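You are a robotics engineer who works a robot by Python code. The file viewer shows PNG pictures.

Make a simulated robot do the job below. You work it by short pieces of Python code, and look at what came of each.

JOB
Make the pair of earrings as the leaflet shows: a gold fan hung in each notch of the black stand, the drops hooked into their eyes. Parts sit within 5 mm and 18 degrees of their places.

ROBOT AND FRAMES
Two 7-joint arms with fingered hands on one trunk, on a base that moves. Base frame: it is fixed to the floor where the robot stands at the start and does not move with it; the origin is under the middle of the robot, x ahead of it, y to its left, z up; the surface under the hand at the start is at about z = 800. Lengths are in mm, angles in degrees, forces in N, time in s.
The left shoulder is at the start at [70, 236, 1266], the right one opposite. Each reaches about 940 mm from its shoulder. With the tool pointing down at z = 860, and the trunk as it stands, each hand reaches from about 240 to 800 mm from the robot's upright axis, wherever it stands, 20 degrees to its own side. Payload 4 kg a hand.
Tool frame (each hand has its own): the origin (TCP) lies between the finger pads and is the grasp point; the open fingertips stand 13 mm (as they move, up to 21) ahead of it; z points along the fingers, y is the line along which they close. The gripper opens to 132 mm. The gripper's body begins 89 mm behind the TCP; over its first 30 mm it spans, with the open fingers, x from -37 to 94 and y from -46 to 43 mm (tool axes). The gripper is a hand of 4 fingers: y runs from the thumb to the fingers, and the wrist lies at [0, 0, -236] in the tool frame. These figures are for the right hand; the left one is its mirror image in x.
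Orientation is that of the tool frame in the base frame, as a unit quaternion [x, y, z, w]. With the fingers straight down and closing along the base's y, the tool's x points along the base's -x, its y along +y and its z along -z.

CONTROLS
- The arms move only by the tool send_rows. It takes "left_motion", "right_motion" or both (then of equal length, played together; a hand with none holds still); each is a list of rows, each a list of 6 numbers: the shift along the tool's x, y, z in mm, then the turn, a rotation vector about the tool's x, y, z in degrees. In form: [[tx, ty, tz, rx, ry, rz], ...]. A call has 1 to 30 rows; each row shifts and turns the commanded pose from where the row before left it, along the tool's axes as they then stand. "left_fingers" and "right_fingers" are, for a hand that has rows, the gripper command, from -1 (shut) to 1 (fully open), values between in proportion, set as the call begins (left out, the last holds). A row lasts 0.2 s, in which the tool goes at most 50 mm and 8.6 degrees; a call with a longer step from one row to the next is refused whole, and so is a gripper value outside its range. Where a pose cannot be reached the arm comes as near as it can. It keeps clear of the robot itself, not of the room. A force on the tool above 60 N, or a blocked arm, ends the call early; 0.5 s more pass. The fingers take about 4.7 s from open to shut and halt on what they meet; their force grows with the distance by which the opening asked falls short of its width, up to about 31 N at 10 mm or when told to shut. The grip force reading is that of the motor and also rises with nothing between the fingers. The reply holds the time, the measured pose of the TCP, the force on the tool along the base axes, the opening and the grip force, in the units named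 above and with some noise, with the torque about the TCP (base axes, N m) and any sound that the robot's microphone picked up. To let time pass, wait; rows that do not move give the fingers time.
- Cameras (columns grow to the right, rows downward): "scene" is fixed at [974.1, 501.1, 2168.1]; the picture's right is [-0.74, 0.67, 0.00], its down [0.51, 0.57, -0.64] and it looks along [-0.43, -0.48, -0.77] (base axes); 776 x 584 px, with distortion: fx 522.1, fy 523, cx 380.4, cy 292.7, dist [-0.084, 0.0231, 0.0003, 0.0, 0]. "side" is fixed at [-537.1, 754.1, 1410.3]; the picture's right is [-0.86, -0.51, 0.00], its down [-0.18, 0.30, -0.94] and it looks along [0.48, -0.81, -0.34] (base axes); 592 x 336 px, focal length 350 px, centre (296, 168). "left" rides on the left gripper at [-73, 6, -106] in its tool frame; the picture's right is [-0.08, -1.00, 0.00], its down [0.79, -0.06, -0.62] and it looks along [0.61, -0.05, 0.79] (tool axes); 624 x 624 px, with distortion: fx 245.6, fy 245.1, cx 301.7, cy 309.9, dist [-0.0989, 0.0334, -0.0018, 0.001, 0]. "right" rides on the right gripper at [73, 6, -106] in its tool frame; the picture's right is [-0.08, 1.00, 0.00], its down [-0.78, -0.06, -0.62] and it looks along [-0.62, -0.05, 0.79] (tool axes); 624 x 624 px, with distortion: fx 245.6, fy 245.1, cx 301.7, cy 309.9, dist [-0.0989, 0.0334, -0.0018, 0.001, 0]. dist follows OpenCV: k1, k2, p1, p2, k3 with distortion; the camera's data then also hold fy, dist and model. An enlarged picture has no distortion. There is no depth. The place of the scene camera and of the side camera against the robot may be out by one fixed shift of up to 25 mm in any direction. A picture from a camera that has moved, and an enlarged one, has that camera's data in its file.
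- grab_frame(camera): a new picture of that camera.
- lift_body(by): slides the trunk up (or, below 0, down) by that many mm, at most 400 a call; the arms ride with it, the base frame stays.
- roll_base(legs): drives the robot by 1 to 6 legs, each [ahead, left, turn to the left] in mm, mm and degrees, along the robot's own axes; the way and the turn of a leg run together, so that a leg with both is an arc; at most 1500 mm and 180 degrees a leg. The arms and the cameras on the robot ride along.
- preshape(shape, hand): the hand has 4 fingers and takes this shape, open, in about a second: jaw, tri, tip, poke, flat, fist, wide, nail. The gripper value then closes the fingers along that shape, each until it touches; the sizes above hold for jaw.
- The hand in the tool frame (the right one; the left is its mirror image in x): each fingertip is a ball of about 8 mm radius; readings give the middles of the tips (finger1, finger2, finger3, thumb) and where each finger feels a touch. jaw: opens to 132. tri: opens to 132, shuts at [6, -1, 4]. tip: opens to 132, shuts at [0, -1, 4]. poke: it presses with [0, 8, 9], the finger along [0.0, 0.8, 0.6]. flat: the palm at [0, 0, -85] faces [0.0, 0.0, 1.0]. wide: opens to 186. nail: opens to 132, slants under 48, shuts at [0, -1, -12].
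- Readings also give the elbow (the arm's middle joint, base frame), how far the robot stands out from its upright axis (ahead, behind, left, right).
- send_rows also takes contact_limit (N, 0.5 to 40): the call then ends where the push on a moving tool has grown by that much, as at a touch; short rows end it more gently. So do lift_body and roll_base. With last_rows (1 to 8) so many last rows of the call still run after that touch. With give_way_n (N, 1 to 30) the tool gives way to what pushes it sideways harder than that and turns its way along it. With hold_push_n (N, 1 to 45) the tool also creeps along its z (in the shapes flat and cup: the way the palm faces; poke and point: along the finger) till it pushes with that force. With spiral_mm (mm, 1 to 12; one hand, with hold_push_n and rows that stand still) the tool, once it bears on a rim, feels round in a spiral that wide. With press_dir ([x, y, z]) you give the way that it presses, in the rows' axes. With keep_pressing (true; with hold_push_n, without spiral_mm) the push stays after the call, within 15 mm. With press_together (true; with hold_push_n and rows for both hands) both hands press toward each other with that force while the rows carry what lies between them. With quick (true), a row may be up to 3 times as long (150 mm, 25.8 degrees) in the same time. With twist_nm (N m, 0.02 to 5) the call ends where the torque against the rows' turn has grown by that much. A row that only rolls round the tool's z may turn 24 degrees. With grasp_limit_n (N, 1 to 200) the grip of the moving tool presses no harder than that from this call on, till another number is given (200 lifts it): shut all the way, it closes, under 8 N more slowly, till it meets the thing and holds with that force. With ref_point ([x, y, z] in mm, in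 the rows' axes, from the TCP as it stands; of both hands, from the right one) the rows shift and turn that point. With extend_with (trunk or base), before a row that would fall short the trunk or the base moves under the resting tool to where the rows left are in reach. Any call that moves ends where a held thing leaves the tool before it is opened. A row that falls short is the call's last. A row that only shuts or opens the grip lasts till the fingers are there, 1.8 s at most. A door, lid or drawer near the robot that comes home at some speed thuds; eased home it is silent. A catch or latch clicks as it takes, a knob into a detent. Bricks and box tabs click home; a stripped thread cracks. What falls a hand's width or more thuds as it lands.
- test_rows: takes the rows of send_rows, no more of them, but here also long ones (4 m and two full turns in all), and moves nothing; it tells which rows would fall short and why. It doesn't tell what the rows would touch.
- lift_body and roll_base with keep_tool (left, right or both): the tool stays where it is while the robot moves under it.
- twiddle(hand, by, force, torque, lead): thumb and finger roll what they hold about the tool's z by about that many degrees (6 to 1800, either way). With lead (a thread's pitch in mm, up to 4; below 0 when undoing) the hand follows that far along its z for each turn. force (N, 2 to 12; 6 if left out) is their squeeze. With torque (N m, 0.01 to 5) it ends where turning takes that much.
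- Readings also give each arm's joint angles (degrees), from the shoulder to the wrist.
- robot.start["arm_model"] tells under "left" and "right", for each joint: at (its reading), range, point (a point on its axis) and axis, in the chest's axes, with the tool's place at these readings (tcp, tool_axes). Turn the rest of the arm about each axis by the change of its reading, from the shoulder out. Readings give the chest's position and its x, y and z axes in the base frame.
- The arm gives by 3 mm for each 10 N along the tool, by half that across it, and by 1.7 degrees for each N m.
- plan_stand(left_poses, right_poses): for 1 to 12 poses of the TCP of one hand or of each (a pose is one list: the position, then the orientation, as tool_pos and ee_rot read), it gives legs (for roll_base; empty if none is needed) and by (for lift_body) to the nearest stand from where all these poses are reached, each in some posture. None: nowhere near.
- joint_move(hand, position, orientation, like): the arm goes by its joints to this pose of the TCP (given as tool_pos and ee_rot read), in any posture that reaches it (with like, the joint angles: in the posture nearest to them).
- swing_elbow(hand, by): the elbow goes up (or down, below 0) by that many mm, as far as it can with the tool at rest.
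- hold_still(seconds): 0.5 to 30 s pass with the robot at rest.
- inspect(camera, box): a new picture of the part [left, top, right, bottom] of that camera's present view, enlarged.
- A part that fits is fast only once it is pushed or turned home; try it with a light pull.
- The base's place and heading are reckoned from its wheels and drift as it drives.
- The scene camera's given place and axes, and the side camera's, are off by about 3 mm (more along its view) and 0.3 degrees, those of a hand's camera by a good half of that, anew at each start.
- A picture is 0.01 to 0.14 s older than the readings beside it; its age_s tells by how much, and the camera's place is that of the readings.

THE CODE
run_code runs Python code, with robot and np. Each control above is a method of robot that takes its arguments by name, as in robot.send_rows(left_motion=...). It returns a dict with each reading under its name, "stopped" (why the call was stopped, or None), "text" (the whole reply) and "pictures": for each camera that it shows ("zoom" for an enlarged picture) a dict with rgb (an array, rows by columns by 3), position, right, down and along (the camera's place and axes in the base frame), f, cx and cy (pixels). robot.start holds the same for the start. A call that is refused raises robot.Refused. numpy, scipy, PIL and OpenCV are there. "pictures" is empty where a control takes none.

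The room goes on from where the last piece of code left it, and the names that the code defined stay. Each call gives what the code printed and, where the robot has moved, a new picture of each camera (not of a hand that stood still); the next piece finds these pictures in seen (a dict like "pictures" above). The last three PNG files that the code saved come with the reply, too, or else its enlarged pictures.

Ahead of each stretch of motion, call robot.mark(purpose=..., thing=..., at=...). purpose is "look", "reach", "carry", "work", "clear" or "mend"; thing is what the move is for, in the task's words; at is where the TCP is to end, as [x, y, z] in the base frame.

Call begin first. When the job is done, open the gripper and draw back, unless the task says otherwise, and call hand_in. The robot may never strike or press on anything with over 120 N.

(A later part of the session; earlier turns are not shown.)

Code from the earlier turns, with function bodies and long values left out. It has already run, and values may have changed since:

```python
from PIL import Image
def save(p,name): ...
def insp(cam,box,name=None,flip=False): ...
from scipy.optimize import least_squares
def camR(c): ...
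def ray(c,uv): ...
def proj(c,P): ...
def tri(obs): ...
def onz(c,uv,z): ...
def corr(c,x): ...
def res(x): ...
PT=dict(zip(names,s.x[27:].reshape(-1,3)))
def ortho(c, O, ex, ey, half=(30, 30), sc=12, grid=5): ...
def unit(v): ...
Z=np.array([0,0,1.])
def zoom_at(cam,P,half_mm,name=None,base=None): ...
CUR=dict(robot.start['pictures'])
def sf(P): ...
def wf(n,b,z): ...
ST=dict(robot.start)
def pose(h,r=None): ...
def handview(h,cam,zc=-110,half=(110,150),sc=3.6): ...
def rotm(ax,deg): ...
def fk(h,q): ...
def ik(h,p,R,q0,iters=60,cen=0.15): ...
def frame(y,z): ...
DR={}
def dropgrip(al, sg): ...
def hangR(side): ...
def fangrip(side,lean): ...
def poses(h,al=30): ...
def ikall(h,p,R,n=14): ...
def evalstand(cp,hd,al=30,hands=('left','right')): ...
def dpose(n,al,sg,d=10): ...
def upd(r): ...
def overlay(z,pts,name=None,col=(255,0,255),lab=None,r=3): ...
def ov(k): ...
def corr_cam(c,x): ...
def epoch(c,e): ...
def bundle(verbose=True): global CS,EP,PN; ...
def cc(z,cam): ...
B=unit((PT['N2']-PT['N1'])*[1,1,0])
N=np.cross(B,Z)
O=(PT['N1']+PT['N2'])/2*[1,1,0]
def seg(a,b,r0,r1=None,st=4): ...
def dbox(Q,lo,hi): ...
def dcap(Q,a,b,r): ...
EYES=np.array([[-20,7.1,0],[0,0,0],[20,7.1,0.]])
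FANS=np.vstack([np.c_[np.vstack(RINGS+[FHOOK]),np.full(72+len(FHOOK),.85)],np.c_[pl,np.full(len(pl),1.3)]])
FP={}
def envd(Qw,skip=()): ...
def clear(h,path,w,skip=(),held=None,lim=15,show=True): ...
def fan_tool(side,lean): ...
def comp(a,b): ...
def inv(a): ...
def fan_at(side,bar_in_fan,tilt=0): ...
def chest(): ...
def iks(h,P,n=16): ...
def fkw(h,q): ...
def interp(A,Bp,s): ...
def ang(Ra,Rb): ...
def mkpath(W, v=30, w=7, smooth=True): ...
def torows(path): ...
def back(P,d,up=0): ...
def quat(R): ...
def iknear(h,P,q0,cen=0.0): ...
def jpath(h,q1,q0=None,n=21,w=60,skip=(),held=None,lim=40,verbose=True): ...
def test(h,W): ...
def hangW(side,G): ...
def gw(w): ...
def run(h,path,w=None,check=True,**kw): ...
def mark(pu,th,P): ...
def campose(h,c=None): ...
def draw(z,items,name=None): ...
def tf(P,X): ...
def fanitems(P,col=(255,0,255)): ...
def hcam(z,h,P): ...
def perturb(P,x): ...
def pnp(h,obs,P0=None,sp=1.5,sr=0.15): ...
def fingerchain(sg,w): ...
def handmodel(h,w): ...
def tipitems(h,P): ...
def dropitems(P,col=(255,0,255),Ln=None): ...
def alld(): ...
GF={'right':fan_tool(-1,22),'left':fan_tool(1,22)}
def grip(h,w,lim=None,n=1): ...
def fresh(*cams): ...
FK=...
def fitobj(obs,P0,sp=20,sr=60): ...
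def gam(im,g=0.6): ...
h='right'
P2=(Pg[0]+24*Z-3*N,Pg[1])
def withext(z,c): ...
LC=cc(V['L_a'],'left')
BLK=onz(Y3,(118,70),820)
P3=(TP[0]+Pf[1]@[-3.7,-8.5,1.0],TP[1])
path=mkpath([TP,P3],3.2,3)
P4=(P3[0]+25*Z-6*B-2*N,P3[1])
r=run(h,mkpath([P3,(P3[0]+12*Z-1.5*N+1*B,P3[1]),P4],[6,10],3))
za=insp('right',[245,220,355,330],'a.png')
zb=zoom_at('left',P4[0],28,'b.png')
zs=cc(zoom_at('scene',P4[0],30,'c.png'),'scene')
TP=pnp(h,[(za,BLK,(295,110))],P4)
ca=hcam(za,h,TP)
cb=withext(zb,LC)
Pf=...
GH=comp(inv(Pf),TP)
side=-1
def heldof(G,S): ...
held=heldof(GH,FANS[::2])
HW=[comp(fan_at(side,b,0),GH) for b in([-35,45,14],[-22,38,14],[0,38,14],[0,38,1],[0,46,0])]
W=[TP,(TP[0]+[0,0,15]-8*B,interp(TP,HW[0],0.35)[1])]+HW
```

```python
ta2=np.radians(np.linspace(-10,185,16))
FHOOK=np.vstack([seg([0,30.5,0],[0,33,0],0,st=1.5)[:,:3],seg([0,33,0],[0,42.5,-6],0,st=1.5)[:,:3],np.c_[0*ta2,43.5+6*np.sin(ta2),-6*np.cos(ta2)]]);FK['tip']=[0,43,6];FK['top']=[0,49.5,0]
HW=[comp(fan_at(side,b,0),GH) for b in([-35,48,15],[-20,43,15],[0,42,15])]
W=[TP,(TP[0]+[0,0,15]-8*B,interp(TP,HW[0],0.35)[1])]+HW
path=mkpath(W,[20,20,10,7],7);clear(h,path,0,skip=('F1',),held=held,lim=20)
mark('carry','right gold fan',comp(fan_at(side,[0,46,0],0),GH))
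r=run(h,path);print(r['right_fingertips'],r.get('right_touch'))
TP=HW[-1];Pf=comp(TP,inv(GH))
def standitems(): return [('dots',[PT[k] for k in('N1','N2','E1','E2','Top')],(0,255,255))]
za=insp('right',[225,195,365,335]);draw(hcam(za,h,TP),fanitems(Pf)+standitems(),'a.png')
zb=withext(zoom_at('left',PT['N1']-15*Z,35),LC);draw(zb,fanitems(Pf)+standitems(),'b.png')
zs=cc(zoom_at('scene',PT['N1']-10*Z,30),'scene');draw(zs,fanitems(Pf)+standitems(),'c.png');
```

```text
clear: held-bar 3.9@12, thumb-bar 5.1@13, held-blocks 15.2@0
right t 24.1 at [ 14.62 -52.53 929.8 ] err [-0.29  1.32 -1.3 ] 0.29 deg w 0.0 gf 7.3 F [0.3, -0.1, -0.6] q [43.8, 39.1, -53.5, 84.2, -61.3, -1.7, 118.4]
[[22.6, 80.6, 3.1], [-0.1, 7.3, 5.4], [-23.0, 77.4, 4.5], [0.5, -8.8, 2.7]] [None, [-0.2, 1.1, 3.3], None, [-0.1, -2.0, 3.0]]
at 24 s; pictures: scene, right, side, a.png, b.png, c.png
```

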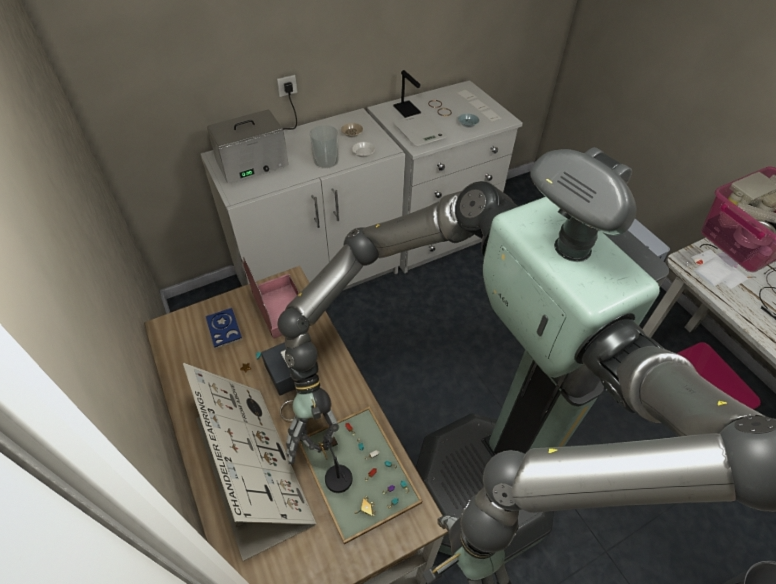

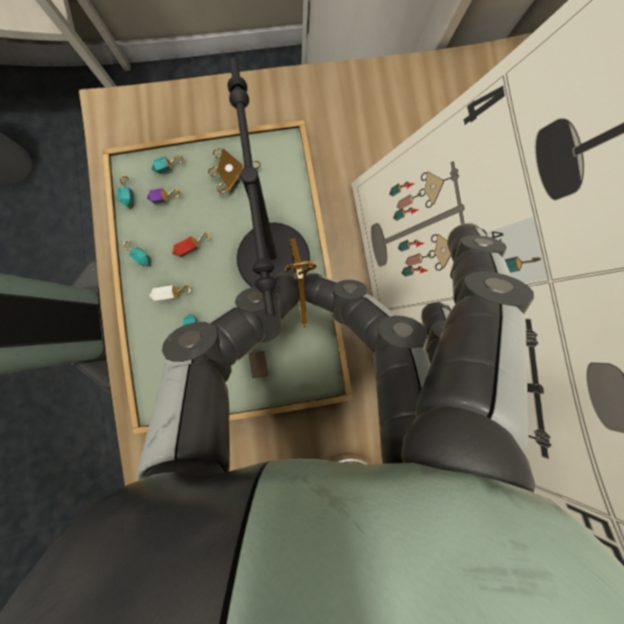

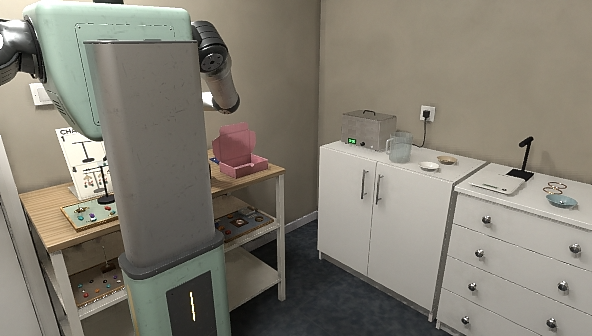

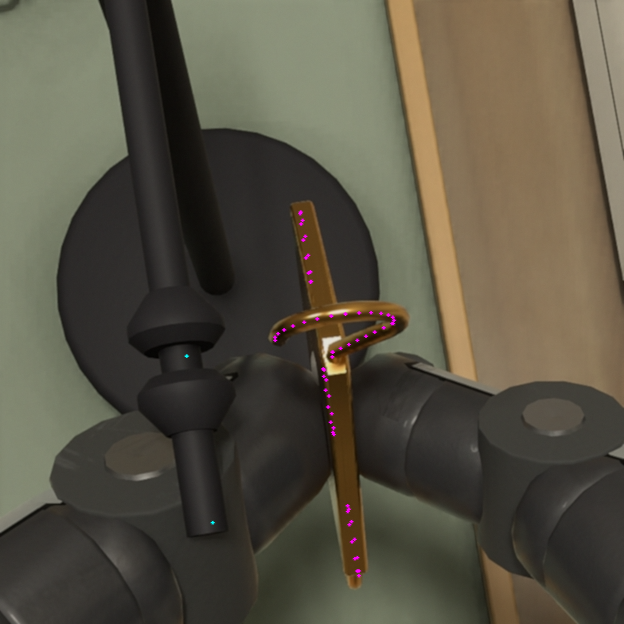

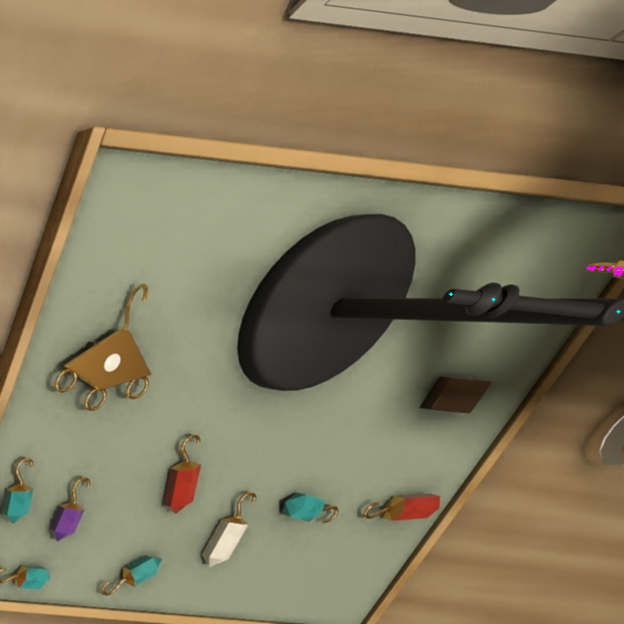

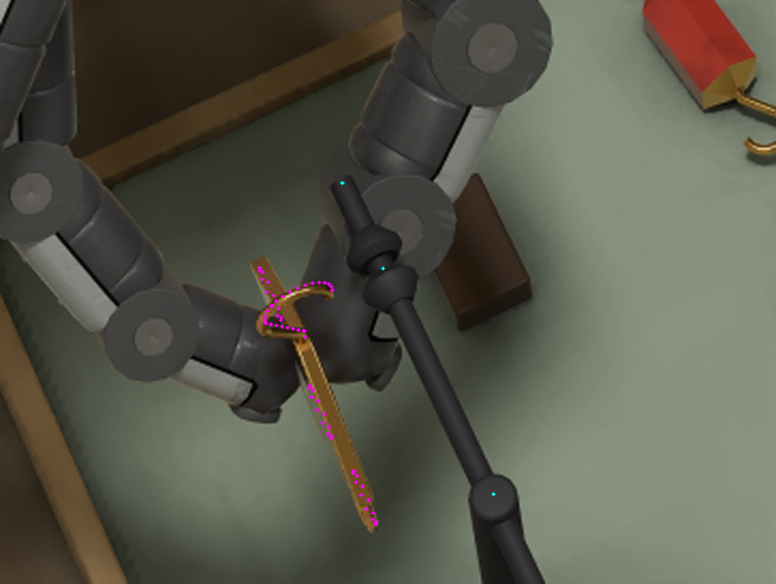

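```python
def pnp(h,obs,P0=None,sp=1.5,sr=0.15,ext=()):
    P0=P0 or pose(h)
    def f(x):
        P=perturb(P0,x);out=[x[:3]/sp,x[3:]/sr]
        for z,X,uv in obs:
            c=hcam(z,h,P);dep=(X-c['position'])@c['along'];out.append((proj(c,X)[0]-uv)/np.hypot(1.2,0.2*c['f']/dep))
        for c,Xt,uv in ext:
            X=tf(P,Xt);dep=(X-c['position'])@c['along'];out.append((proj(c,X)[0]-uv)/np.hypot(1.2,0.25*c['f']/dep))
        return np.concatenate(out)
    s=least_squares(f,np.zeros(6),loss='soft_l1');print('pnp',h,'dNBZ',sf(O+s.x[:3]),s.x[3:],'res',s.fun[6:].round(1),'sd',np.sqrt(np.diag(np.linalg.inv(s.jac.T@s.jac)))[:3])
    return perturb(P0,s.x)
TP=pnp(h,[(za,PT['N1'],(181,361)),(za,PT['E1'],(207,534))],(TP[0],pose(h)[1]))
W=[TP]+[comp(fan_at(side,b,0),GH) for b in([0,39.3,10],[0,39.3,3],[0,42,0.3],[0,46,0])]
r=run(h,mkpath(W,3.2,3));print(r['right_fingertips'],r.get('right_touch'))
TP=W[-1];Pf=comp(TP,inv(GH))
za=insp('right',[225,195,365,335]);draw(hcam(za,h,TP),fanitems(Pf)+standitems(),'a.png')
zs=cc(zoom_at('scene',PT['N1']-10*Z,30),'scene');draw(zs,fanitems(Pf)+standitems(),'c.png');
```

```text
pnp right dNBZ [ 0.63  0.94 -1.25] [-0.  0.  0.] res [-0.1  0.8  0.1 -1. ] sd [0.21 0.39 1.79]
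right t 26.0 at [  0.4  -53.57 927.9 ] err [0.49 0.29 0.8 ] 0.44 deg w 0.0 gf 7.2 F [0.0, 0.0, 0.0] q [41.8, 40.6, -52.9, 87.5, -60.9, -2.3, 119.7]
[[22.6, 80.6, 3.1], [-0.1, 7.3, 5.4], [-23.0, 77.4, 4.5], [0.5, -8.8, 2.7]] [None, [0.2, 0.0, 3.5], None, [0.5, -1.7, 3.5]]
at 26 s; pictures: scene, right, side, a.png, c.png
```

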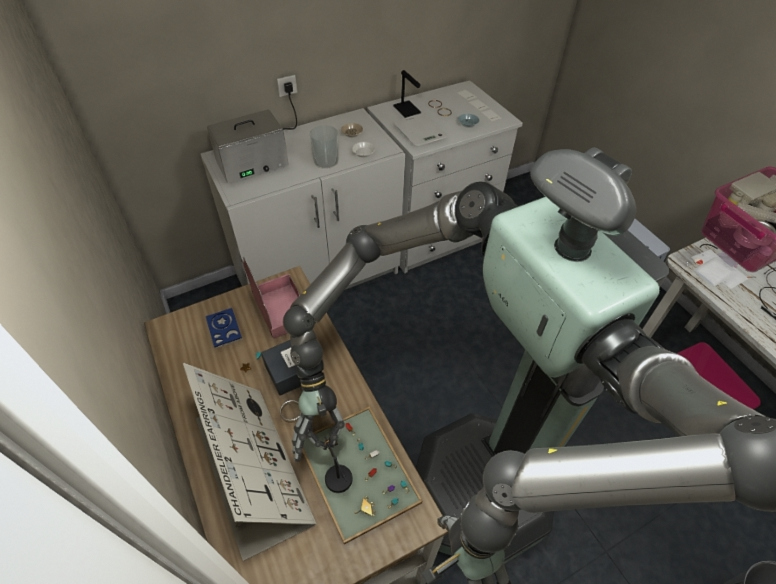

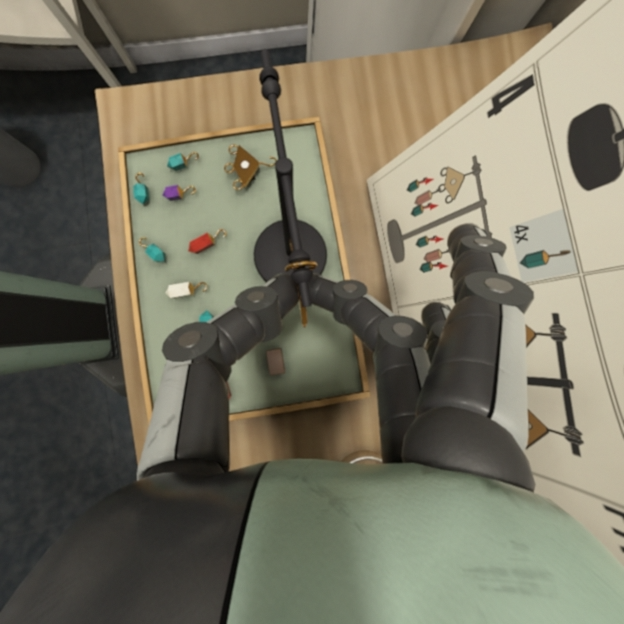

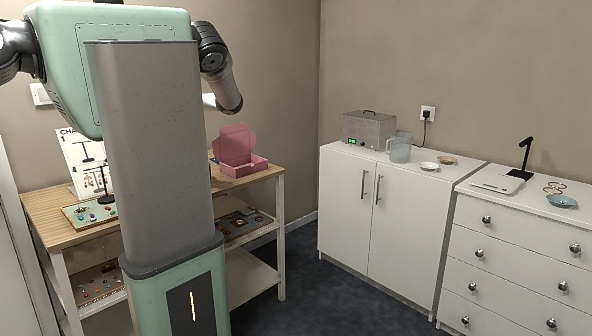

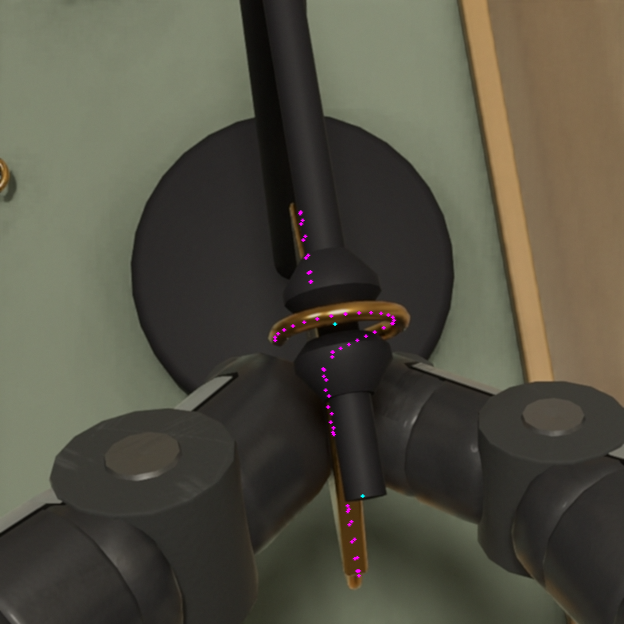

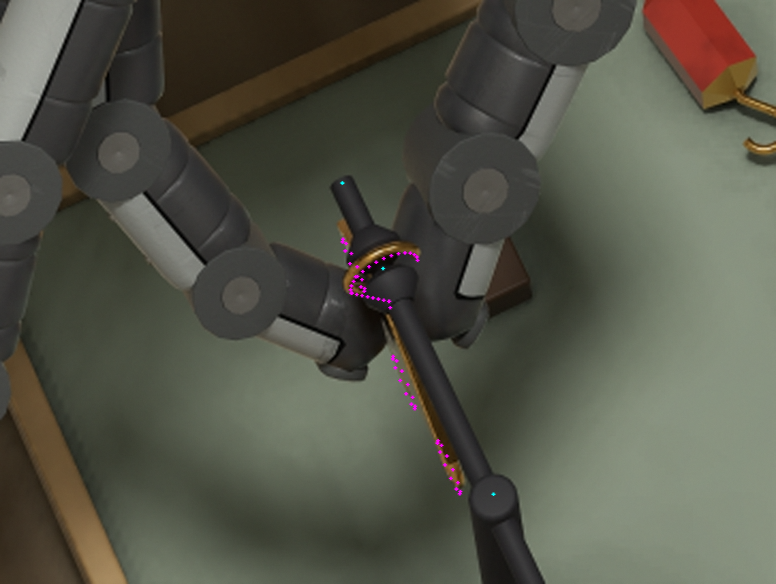

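```python
FP['F1']=fan_at(-1,[0,46.6,0],0)
def drop_tool(al,sg,d=10,dz=1.9):
    R=dropgrip(al,sg);return np.array([0,-d,dz])-R@[0,-0.9,4.2],R
def eye_w(f,i): return tf(FP[f],EYES[i])
def drop_at(side,E,arc,roll=0,RF=None):
    # arc: place of the hook's arc centre relative to the eye centre, (along e0, up)
    R0=hangR(side) if RF is None else RF;R=R0@rotm([0,0,1],roll)
    return E+R0@[arc[0],arc[1],0]-R@[0,8.7,0],R
h='right'
Pw=back((TP[0]-25*B,TP[1]),25)
for al in(0,5,10,15):
    G=drop_tool(al,1,11);Pg=comp(DR['R2'],G);e1=DR['R2'][1][:,1]
    Pp=(Pg[0]+20*Z-25*e1,Pg[1]);Pq=(Pg[0]+45*Z-55*e1-30*B,Pg[1])
    print(al,test(h,[TP,Pw,(wf(-90,-80,930),interp(Pw,Pq,0.4)[1]),Pq,Pp,Pg]))
    clear(h,mkpath([Pq,Pp,(Pg[0]+8*Z-4*e1,Pg[1]),Pg],5),22,lim=25)
    for mg,q,el in iks(h,Pg,20)[:3]: print('   ',round(mg),q.round(0),sf(fkw(h,q)[2][3]).round(0))
    HWd=[comp(drop_at(-1,eye_w('F1',1),a,ro),G) for a,ro in(((-7,-3),25),((-2,-3),25),((0,-3.5),10),((0,-7),0))]
    clear(h,HWd,12,skip=('R2',),lim=25)
    for mg,q,el in iks(h,HWd[0],20)[:2]: print('   ',round(mg),q.round(0),sf(fkw(h,q)[2][3]).round(0))
```

```text
0 right hand would fall short: row 3, 4, 5 (row 3: joint 5, 7 at its end (1 is at the shoulder); short by 78.0 mm and 39.0 degrees; another posture of the arm reaches the last pose; with extend_with the robot looks for a place from which the rows are in reach)
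  clear: cam-bar -10.9@17, finger-floor 0.4@19, thumb-floor 0.7@19, thumb-R2 4.0@19, finger-R2 5.1@19, finger-table 10.7@19, thumb-table 11.0@19, finger-W 11.2@15, thumb-T2 14.8@10, spare-floor 16.6@19, spare-R1 17.1@19, spare-T1 17.7@19, spare-blocks 18.6@19, thumb-P 20.8@19
    25 [  76.    6. -117.   79.  -59.   -8. -125.] [-149. -206. 1285.]
    24 [  80.    4. -123.   80.  -55.   -5. -122.] [-145. -196. 1302.]
    23 [  75.    7. -115.   79.  -61.  -10. -127.] [-152. -210. 1278.]
  clear: palm-box -21.9@3, block-rim 6.3@3, finger-F1 9.0@0, spare-leaflet 9.3@3, block-floor 11.1@3, thumb-F1 13.9@1, palm-rim 21.2@0, block-table 21.3@3, palm-bangle 24.5@3
    26 [ 45.  22. -90.  28.   0.  84. 110.] [-250. -294. 1142.]
    26 [ 45.  22. -90.  28.  -0.  84. 109.] [-250. -294. 1142.]
5 right hand would fall short: row 3, 4, 5 (row 3: joint 5, 7 at its end (1 is at the shoulder); short by 82.0 mm and 42.0 degrees; another posture of the arm reaches the last pose; with extend_with the robot looks for a place from which the rows are in reach)
  clear: cam-bar -10.6@15, finger-floor 0.4@19, thumb-floor 0.7@19, thumb-R2 4.0@19, finger-R2 5.1@19, finger-table 10.7@19, thumb-table 11.0@19, finger-W 11.2@11, spare-floor 14.5@19, thumb-T2 14.8@10, spare-blocks 17.9@19, spare-R1 19.4@19, spare-T1 19.7@19, thumb-P 20.8@19, cam-post 21.6@7, spare-sbase 24.2@19, spare-table 24.8@19, palm-post 24.9@19
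    23 [  80.    2. -124.   74.  -58.    3. -124.] [-146. -179. 1301.]
    22 [  77.    3. -118.   73.  -62.   -1. -127.] [-149. -187. 1286.]
    22 [  81.    1. -125.   74.  -56.    4. -123.] [-145. -175. 1306.]
  clear: palm-box -9.4@3, finger-F1 9.1@0, spare-leaflet 10.0@3, thumb-F1 13.8@1, block-rim 16.1@3, block-floor 20.8@3
    40 [ 46.  29. -88.  42. -10.  72. 101.] [-255. -336. 1158.]
    38 [ 46.  28. -85.  40. -20.  72.  93.] [-253. -331. 1158.]
10 right hand would fall short: row 3, 4, 5 (row 3: joint 5, 7 at its end (1 is at the shoulder); short by 86.0 mm and 45.0 degrees; another posture of the arm reaches the last pose; with extend_with the robot looks for a place from which the rows are in reach)
  clear: cam-bar -7.9@12, finger-floor 0.4@19, thumb-floor 0.7@19, thumb-R2 4.0@19, finger-R2 5.1@19, finger-table 10.7@19, thumb-table 11.0@19, finger-W 11.2@11, spare-floor 12.4@19, thumb-T2 14.8@10, cam-post 15.3@5, spare-blocks 17.2@19, palm-post 17.6@19, spare-post 19.5@19, thumb-P 20.2@19, spare-R1 21.7@19, spare-sbase 21.8@19, spare-T1 21.8@19, palm-bar 22.5@19, spare-table 22.7@19
    22 [  78.   -1. -123.   66.  -62.    9. -128.] [-149. -160. 1293.]
    21 [  78.   -1. -122.   66.  -63.    9. -129.] [-149. -162. 1290.]
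    21 [  79.   -2. -124.   67.  -60.   10. -127.] [-148. -158. 1297.]
  clear: finger-F1 9.1@0, palm-box 9.8@3, spare-leaflet 10.7@3, thumb-F1 13.8@1
    50 [ 47.  34. -92.  52.  -4.  63. 108.] [-262. -365. 1173.]
    50 [ 48.  34. -96.  52.   4.  63. 114.] [-260. -365. 1175.]
15 right hand would fall short: row 3, 4, 5 (row 3: joint 5, 7 at its end (1 is at the shoulder); short by 88.0 mm and 49.0 degrees; another posture of the arm reaches the last pose; with extend_with the robot looks for a place from which the rows are in reach)
  clear: cam-bar -5.5@9, finger-floor 0.4@19, thumb-floor 0.7@19, thumb-R2 4.0@19, finger-R2 5.1@19, cam-post 9.6@3, spare-floor 10.1@19, finger-table 10.7@19, thumb-table 11.0@19, finger-W 11.2@11, palm-post 11.3@19, palm-bar 11.7@19, spare-post 13.1@19, thumb-T2 14.8@10, spare-blocks 16.6@19, spare-sbase 19.1@19, thumb-P 19.6@19, spare-table 20.4@19, spare-T1 23.9@19, spare-F1 24.0@17, spare-R1 24.0@19, finger-sbase 24.2@19
    17 [  77.   -6. -124.   57.  -66.   17. -133.] [-155. -135. 1284.]
    17 [  76.   -5. -122.   56.  -67.   15. -134.] [-156. -137. 1281.]
    17 [  76.   -5. -122.   56.  -67.   15. -134.] [-156. -137. 1280.]
  clear: finger-F1 9.1@0, spare-leaflet 11.6@3, thumb-F1 13.8@1
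    58 [ 46.  38. -86.  60. -15.  53. 100.] [-271. -383. 1179.]
    56 [ 44.  37. -79.  58. -26.  52.  92.] [-275. -379. 1171.]
at 26 s; pictures: scene, side
```

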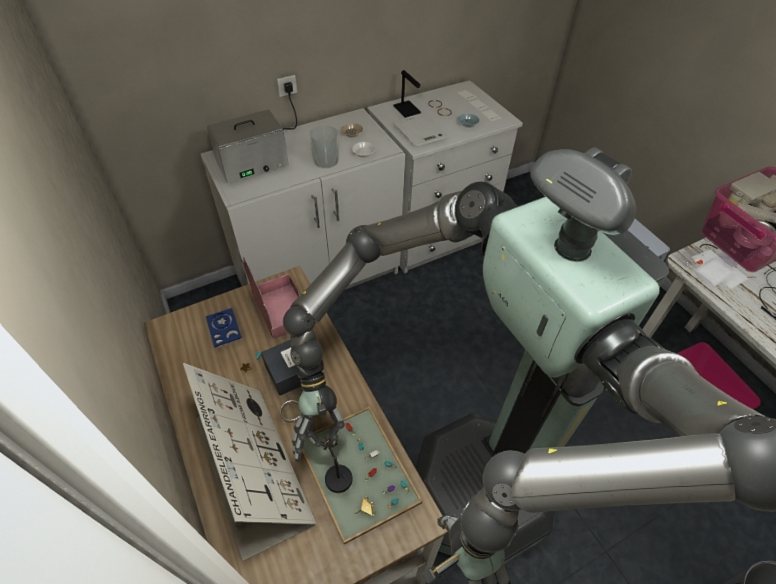

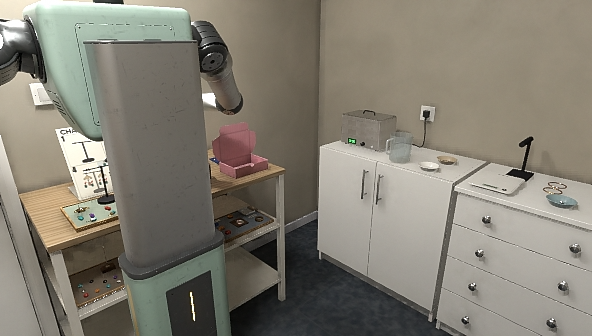

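```python
h='right'
P5=(TP[0]-2*Z,TP[1])
r=run(h,[TP,P5])
P6=(P5[0]-45*B+35*Z,P5[1])
mark('clear','right gold fan',P6)
r=run(h,[P5]*5+mkpath([P5,P6],12),24);print(r['right_fingertips'])
TPR=P6
za=insp('right',[200,100,400,300]);draw(hcam(za,h,P6),fanitems(FP['F1'])+standitems(),'a.png')
zs=cc(zoom_at('scene',PT['N1']-10*Z,30),'scene');draw(zs,fanitems(FP['F1'])+standitems(),'c.png');
```

```text
right t 26.4 at [ -0.53 -53.19 926.3 ] err [-0.44  0.66  1.2 ] 0.44 deg w 0.0 gf 7.0 F [0.4, 0.6, 1.0] q [41.7, 40.5, -52.9, 87.3, -60.7, -2.2, 119.4]
right t 30.2 at [ -0.3  -97.56 961.3 ] err [-0.21  1.3   1.2 ] 0.44 deg w 22.5 gf 0.0 F [-0.3, 0.0, -0.2] q [42.7, 46.3, -49.8, 90.4, -64.7, 1.9, 120.4]
[[23.4, 101.9, -11.7], [0.4, 20.8, 6.1], [-22.8, 98.9, -9.6], [-0.4, -22.4, 4.3]]
at 30 s; pictures: scene, right, side, a.png, c.png
```

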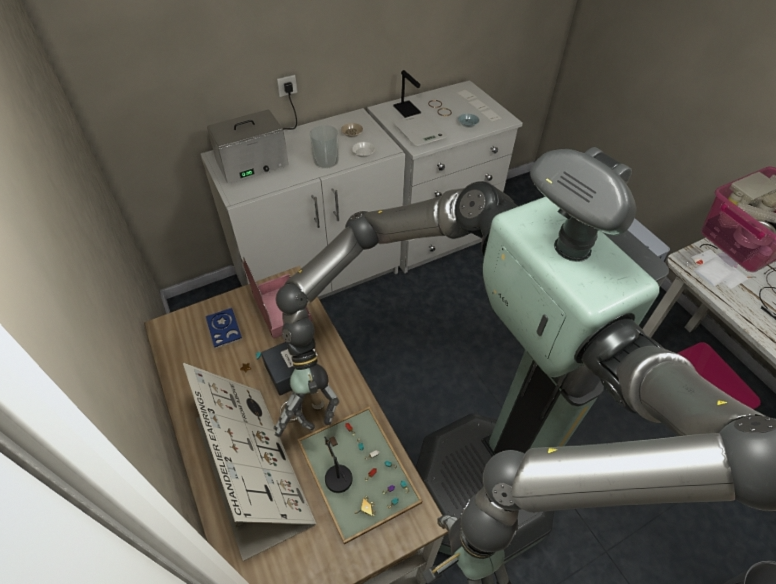

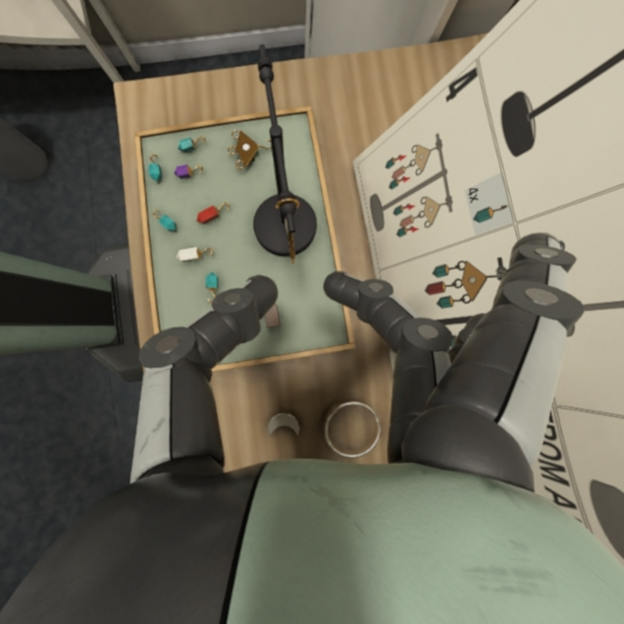

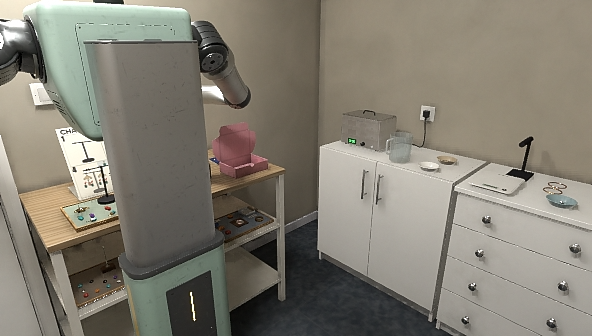

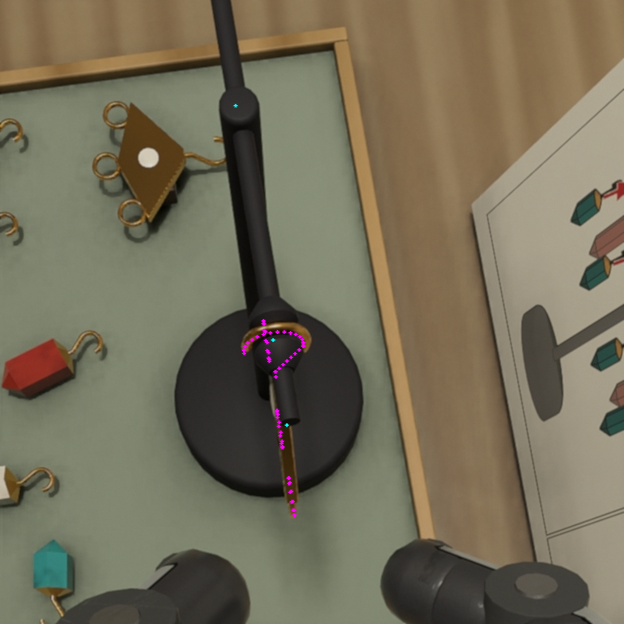

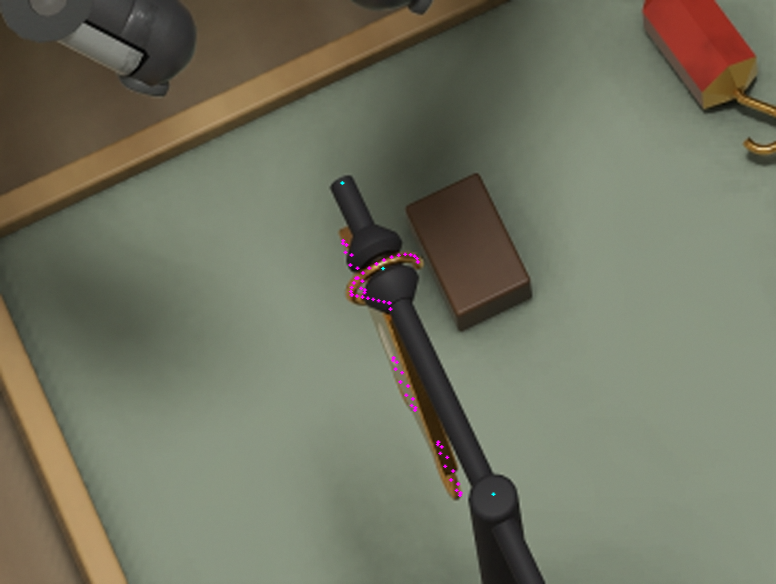

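```python
CUR.update(seen)
TPR=pnp('right',[(za,PT['F2p'],(148,158)),(za,PT['F2e2'],(116,115)),(za,PT['F2e1'],(107,166)),(za,PT['F2e0'],(132,213)),(za,PT['E1'],(290,422)),(za,PT['R2t'],(2,386)),(za,PT['T1t'],(53,541))],TPR)
h='left';FP['F2']=(np.r_[FP['F2'][0][:2],822.2],FP['F2'][1])
Pg=comp(FP['F2'],GF[h])
Mx=np.diag([-1,1,1.]);GHL=(Mx@GH[0],Mx@GH[1]@Mx)
Ph=comp(fan_at(1,[35,48,15],0),GHL)
for s_,pos in((0.3,wf(-70,190,950)),(0.5,wf(-80,220,960)),(0.3,wf(-70,230,940)),(0.0,wf(-50,200,920))):
    Pj=(pos,interp(Pg,Ph,s_)[1])
    q,e,mg=iknear(h,Pj,[28,30,-45,95,-62,-40,150],0.03);print(s_,q,e,mg);jpath(h,q,w=132,lim=70)
```

```text
pnp right dNBZ [-0.69 -0.2  -0.06] [ 0.21 -0.11 -0.08] res [ 0.2 -0.4  0.8 -0.1 -0.5  0.1 -0.1 -0.5 -0.4  0.9 -0.2  0.7  0.4 -1.4] sd [0.37 0.52 1.08]
0.3 [ 28.78  47.01 -39.52 114.   -72.17 -28.95 161.52] 2.2643236220646102e-13 10.480932538999042
  tcp [[-100, 364, 1186], [-92, 414, 1182], [-92, 455, 1166], [-97, 480, 1138], [-101, 488, 1102], [-103, 477, 1061], [-101, 446, 1022], [-94, 399, 988], [-86, 338, 963], [-77, 267, 950], [-70, 190, 950]]
  dev 167 sink 1 arm clearance 283
  clear: 
0.5 [ 24.15  54.15 -34.81 114.71 -67.54 -18.05 148.38] 5.67519712808443e-13 16.457962161859527
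  tcp [[-100, 364, 1186], [-94, 408, 1182], [-94, 443, 1168], [-97, 466, 1145], [-101, 475, 1114], [-103, 467, 1079], [-102, 443, 1043], [-98, 405, 1010], [-92, 352, 984], [-85, 290, 967], [-80, 220, 960]]
  dev 146 sink 0 arm clearance 321
  clear: 
0.3 [ 24.24  51.24 -35.29 112.52 -69.48 -25.2  155.37] 6.838076909879403e-13 14.516764503431403
  tcp [[-100, 364, 1186], [-91, 411, 1182], [-90, 450, 1168], [-92, 477, 1143], [-96, 488, 1109], [-98, 482, 1070], [-97, 459, 1031], [-93, 420, 995], [-85, 367, 967], [-77, 302, 948], [-70, 230, 940]]
  dev 161 sink 0 arm clearance 305
  clear: 
0.0 [ 29.49  39.95 -39.27 107.11 -78.07 -39.6  172.  ] 2.1705858783317953 0.0
  tcp [[-100, 364, 1186], [-87, 421, 1183], [-84, 470, 1166], [-88, 502, 1135], [-94, 515, 1093], [-96, 506, 1046], [-94, 475, 1000], [-86, 425, 960], [-75, 359, 932], [-62, 283, 918], [-50, 200, 920]]
  dev 196 sink 3 arm clearance 249
  clear:
at 30 s; pictures: none, as the robot has not moved
```

```python
Pj=(wf(-70,200,950),interp(Pg,Ph,0.35)[1]);q,e,mg=iknear(h,Pj,[26,45,-38,112,-68,-28,156],0.03);print(q,mg)
mark('reach','left gold fan',Pg)
r=upd(robot.joint_move(hand=h,position=[float(v) for v in Pj[0]],orientation=quat(Pj[1]),like=[float(v) for v in q]))
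print(r['time'],sf(pose(h)[0]),r['left_joint angles'])
W=[Pj,(back(Pg,14,30)[0]+10*B,interp(Pg,Ph,0.05)[1]),back(Pg,10,18)]
print(test(h,W+[Pg,back(Pg,0,35),Ph]))
path=mkpath(W,[8,5],3);print(len(path));clear(h,path,(132,42),lim=25)
r=run(h,path,42)
TP=W[-1];fresh('left','right')
za=insp('left',[225,195,395,365]);draw(hcam(za,h,TP),fanitems(FP['F2'])+tipitems(h,TP),'a.png')
zc=insp('left',[340,150,590,400]);draw(hcam(zc,h,TP),alld()+[('dots',[PT['Wt'],PT['Wr'],PT['Pt']])],'b.png');
```

```text
[ 28.38  49.62 -39.73 113.74 -69.49 -25.63 157.58] 14.421590853164389
37.1 [-68.92 200.24 949.4 ] [27.9, 49.4, -38.7, 114.6, -70.5, -26.1, 158.3]
every row is in reach
21
  clear: finger-F2 21.6@20, thumb-F2 22.1@20, finger-blocks 24.4@20
left t 41.4 at [-41.51 107.99 853.3 ] err [-0.97 -0.06 -0.34] 0.33 deg w 42.4 gf 0.1 F [-0.5, 0.7, -0.5] q [28.6, 27.3, -46.8, 95.4, -65.5, -48.9, 162.9]
at 41 s; pictures: scene, left, side, a.png, b.png
```

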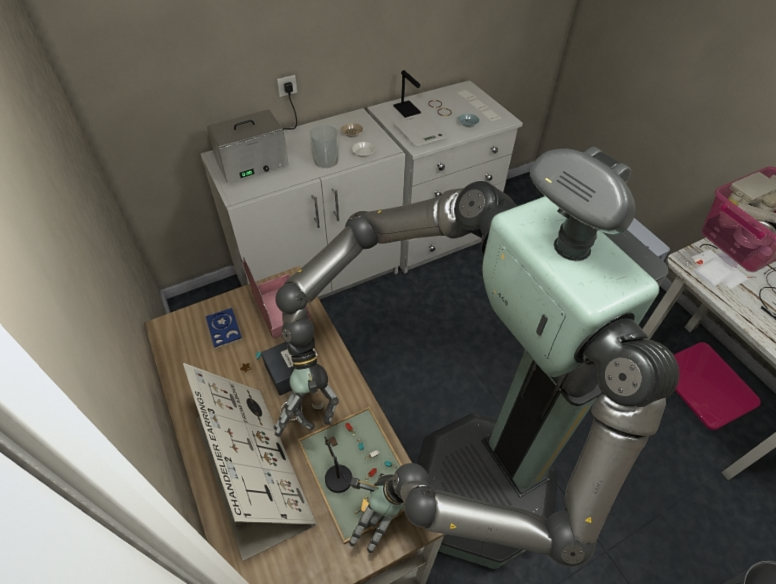

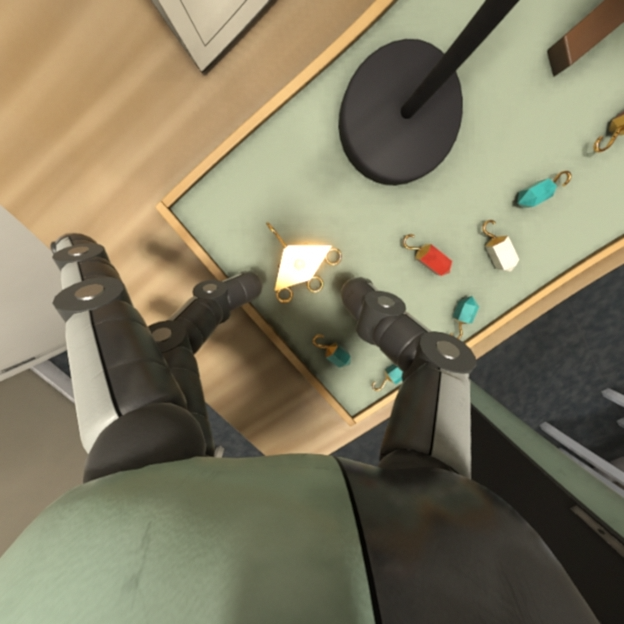

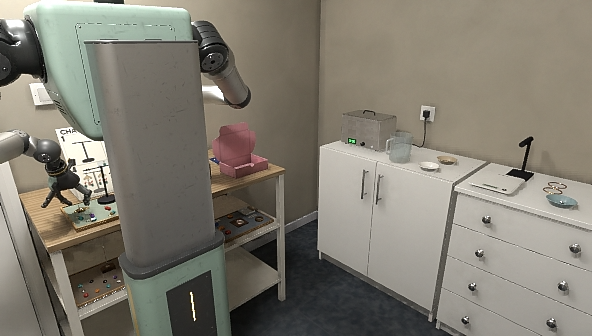

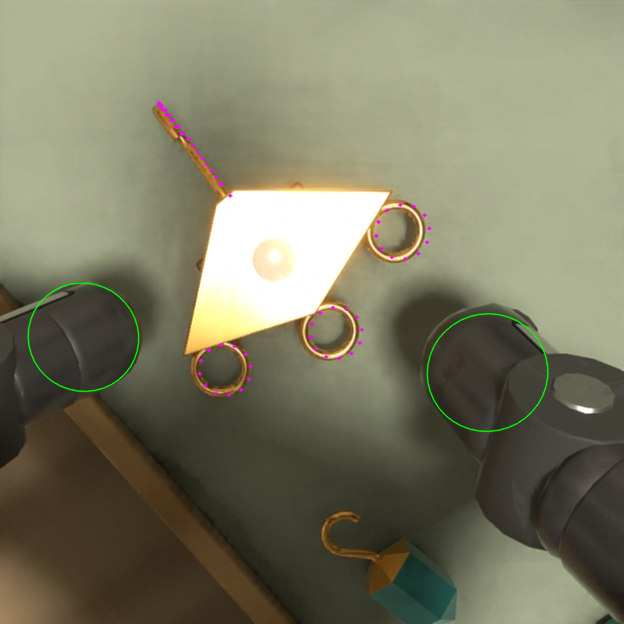

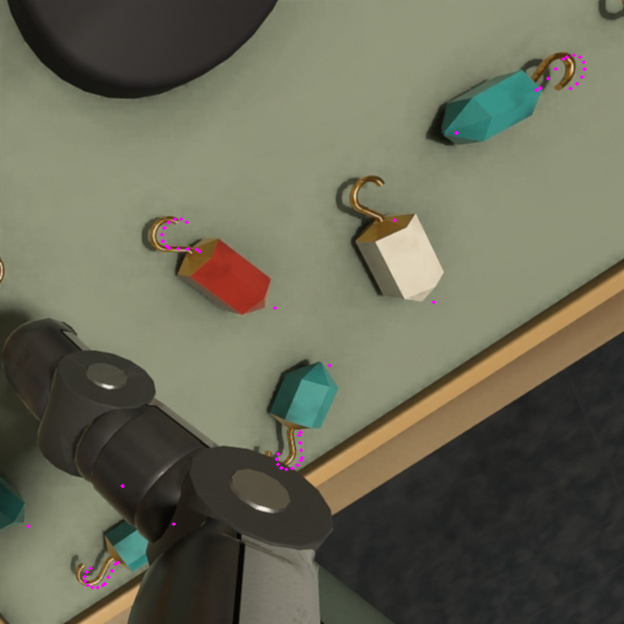

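```python
ob=[(za,PT['F2e2'],(220,368)),(za,PT['F2e1'],(328,330)),(za,PT['F2e0'],(396,231))]+[(zc,PT[n],uv) for n,uv in {'R2r':(193,251),'R2t':(266,306),'Wr':(384,219),'Wt':(423,299),'T1t':(446,131),'T2t':(320,362),'T2r':(292,428),'T4t':(24,521)}.items()]
TP=pnp(h,ob,(TP[0],pose(h)[1]))
path=mkpath([TP,back(Pg,4,8),Pg],[10,5],3)
r=run(h,path)
RC=hcam(CUR['right'],'right',TPR)
def views(h,TP,items,P,half=30,box=None):
    global za,zb,zd_,zs
    za=insp(h,box or [215,195,385,365]);i1=draw(hcam(za,h,TP),items)
    oc='right' if h=='left' else 'left';ex=RC if h=='left' else LC
    try: zb=withext(zoom_at(oc,P,half,base=withext(CUR[oc],ex)),ex);i2=draw(zb,items)
    except Exception as e: print(e);i2=i1*0
    Image.fromarray(np.hstack([i1,i2])).save('a.png')
    zd_=cc(zoom_at('side',P,half),'side');draw(zd_,items,'b.png')
    zs=cc(zoom_at('scene',P,half),'scene');draw(zs,items,'c.png')
views(h,Pg,fanitems(FP['F2'])+tipitems(h,Pg),Pg[0])
```

```text
pnp left dNBZ [-0.29 -0.69  1.87] [-0.05  0.02 -0.06] res [ 0.1 -0.2  1.2  0.2 -0.3  0.  -0.8 -0.6  0.1 -0.3  0.   0.  -0.3  0.5  1.1  0.3 -0.1 -0.9 -0.   0.2 -0.7  0.5] sd [0.21 0.19 0.46]
left t 42.9 at [-36.51 106.34 827.  ] err [1.24 0.79 0.63] 0.38 deg w 43.1 gf 0.1 F [-1.1, 1.4, 5.7] q [27.4, 27.0, -49.0, 91.7, -57.1, -48.1, 155.5]
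at 43 s; pictures: scene, left, side, a.png, b.png, c.png
```

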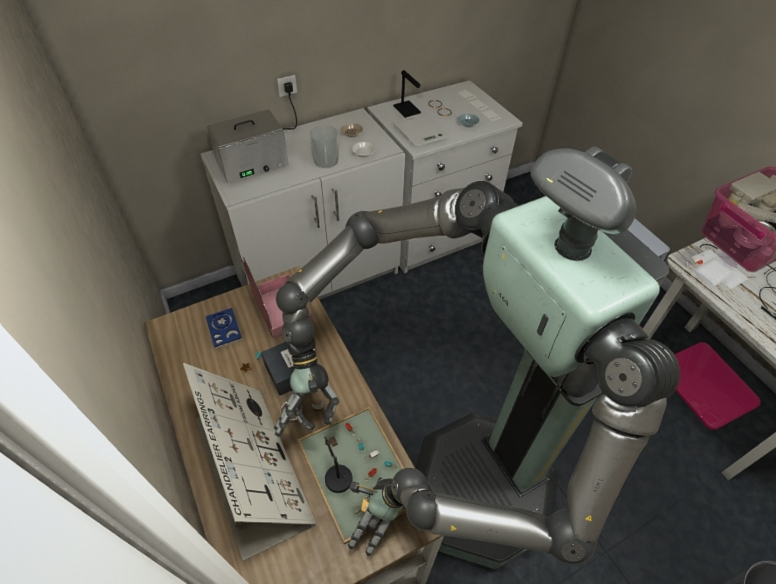

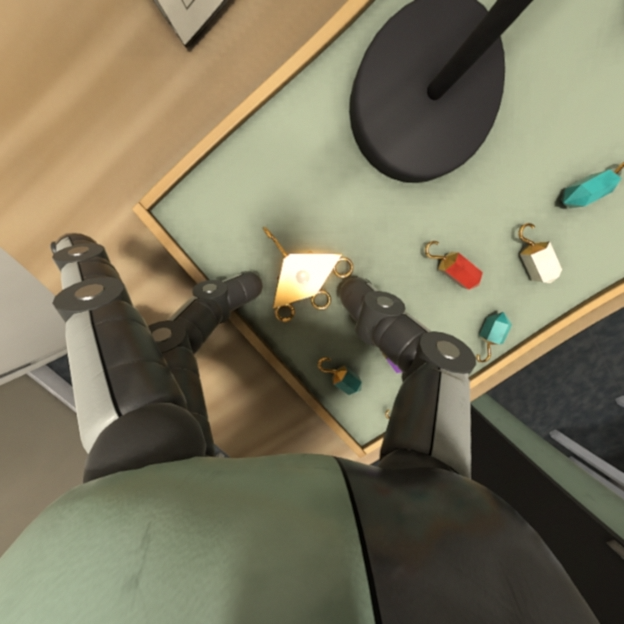

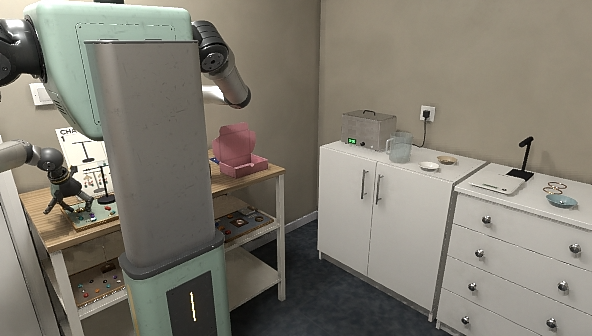

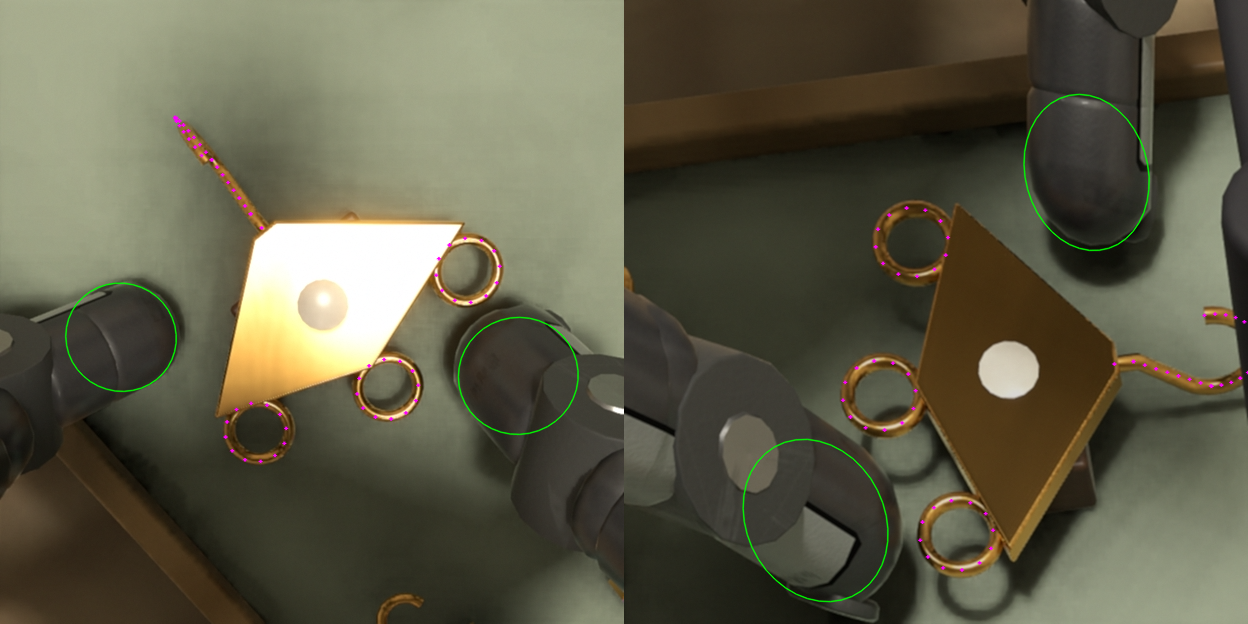

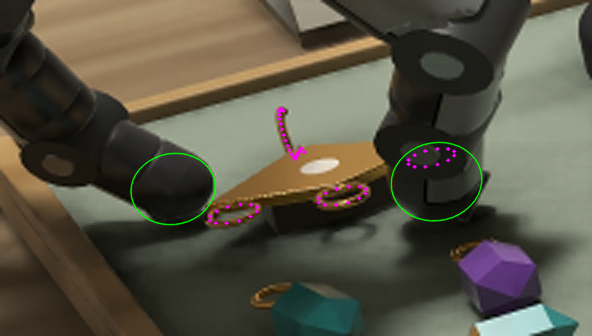

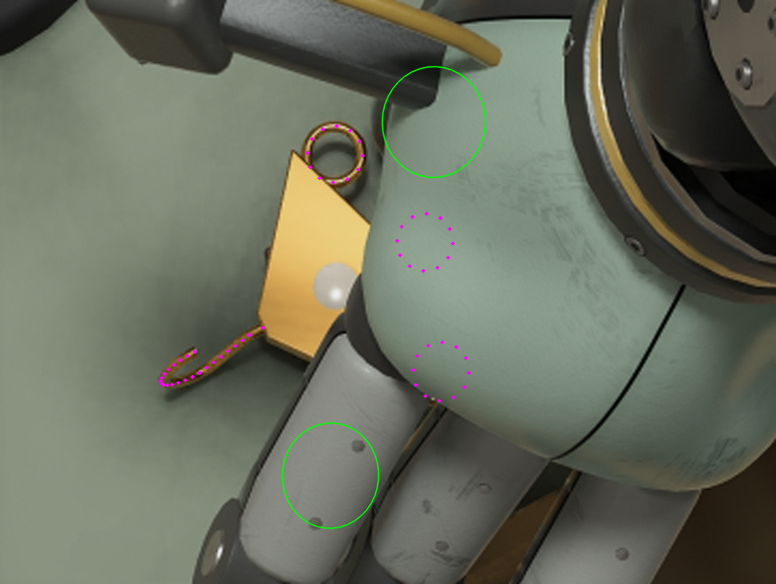

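```python
print(ST['left_fingertips'],ST.get('left_touch'),ST['left_torque'])
for t in ST.get('left_touch') or []:
    if t: print(sf(tf(Pg,t)))
Pg2=(Pg[0]+1.8*Z,Pg[1])
r=run(h,[Pg,Pg2]);print(r['left_fingertips'],r.get('left_touch'))
r=grip(h,0,7)
views(h,Pg2,fanitems(FP['F2'])+tipitems(h,Pg2),Pg[0])
```

```text
[[-22.7, 100.7, -10.1], [-0.4, 29.4, 4.9], [23.4, 100.5, -9.7], [0.6, -30.0, 2.8]] [None, [4.8, 29.0, 14.5], None, [5.7, -33.6, 13.9]] [-0.09, 0.18, -0.07]
[-17.64 126.46 811.13]
[-60.27  80.61 811.35]
left t 43.3 at [-36.51 106.34 827.1 ] err [ 1.24  0.79 -1.07] 0.39 deg w 42.6 gf 0.0 F [-0.6, 1.1, 2.2] q [27.4, 27.0, -48.9, 91.7, -57.4, -48.2, 155.7]
[[-22.7, 100.7, -10.1], [-0.4, 29.4, 4.9], [23.4, 100.5, -9.7], [0.6, -30.0, 2.8]] [None, None, None, [6.4, -34.1, 14.0]]
time: 45.0
left_tool_pos: [707.8, 177.5, 825.6]
left_ee_rot: [0.469, 0.862, -0.088, 0.171]
left_ft_force: [2.1, 1.6, 1.1]
left_mean force: [-0.25, 0.13, 3.24]
left_torque: [0.03, -0.06, -0.01]
left_grip_width: 22.7
left_gripper_force: 7.4
left_shape: tip
left_fingertips: [[-23.1, 93.0, -4.1], [0.7, 14.1, 2.8], [23.2, 92.4, -4.1], [0.4, -17.3, 1.5]]
left_touch: [-, [-1.7, 11.0, 10.2], -, [-1.3, -10.4, 7.6]]
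left_joint angles: [27.3, 27.1, -49.0, 92.0, -57.1, -48.5, 155.7]
left_elbow: [515.1, 547.6, 1105.3]
left joints allow a turn about the tool's z of: [360.0, -100.0]
at 45 s; pictures: scene, left, side, a.png, b.png, c.png
```

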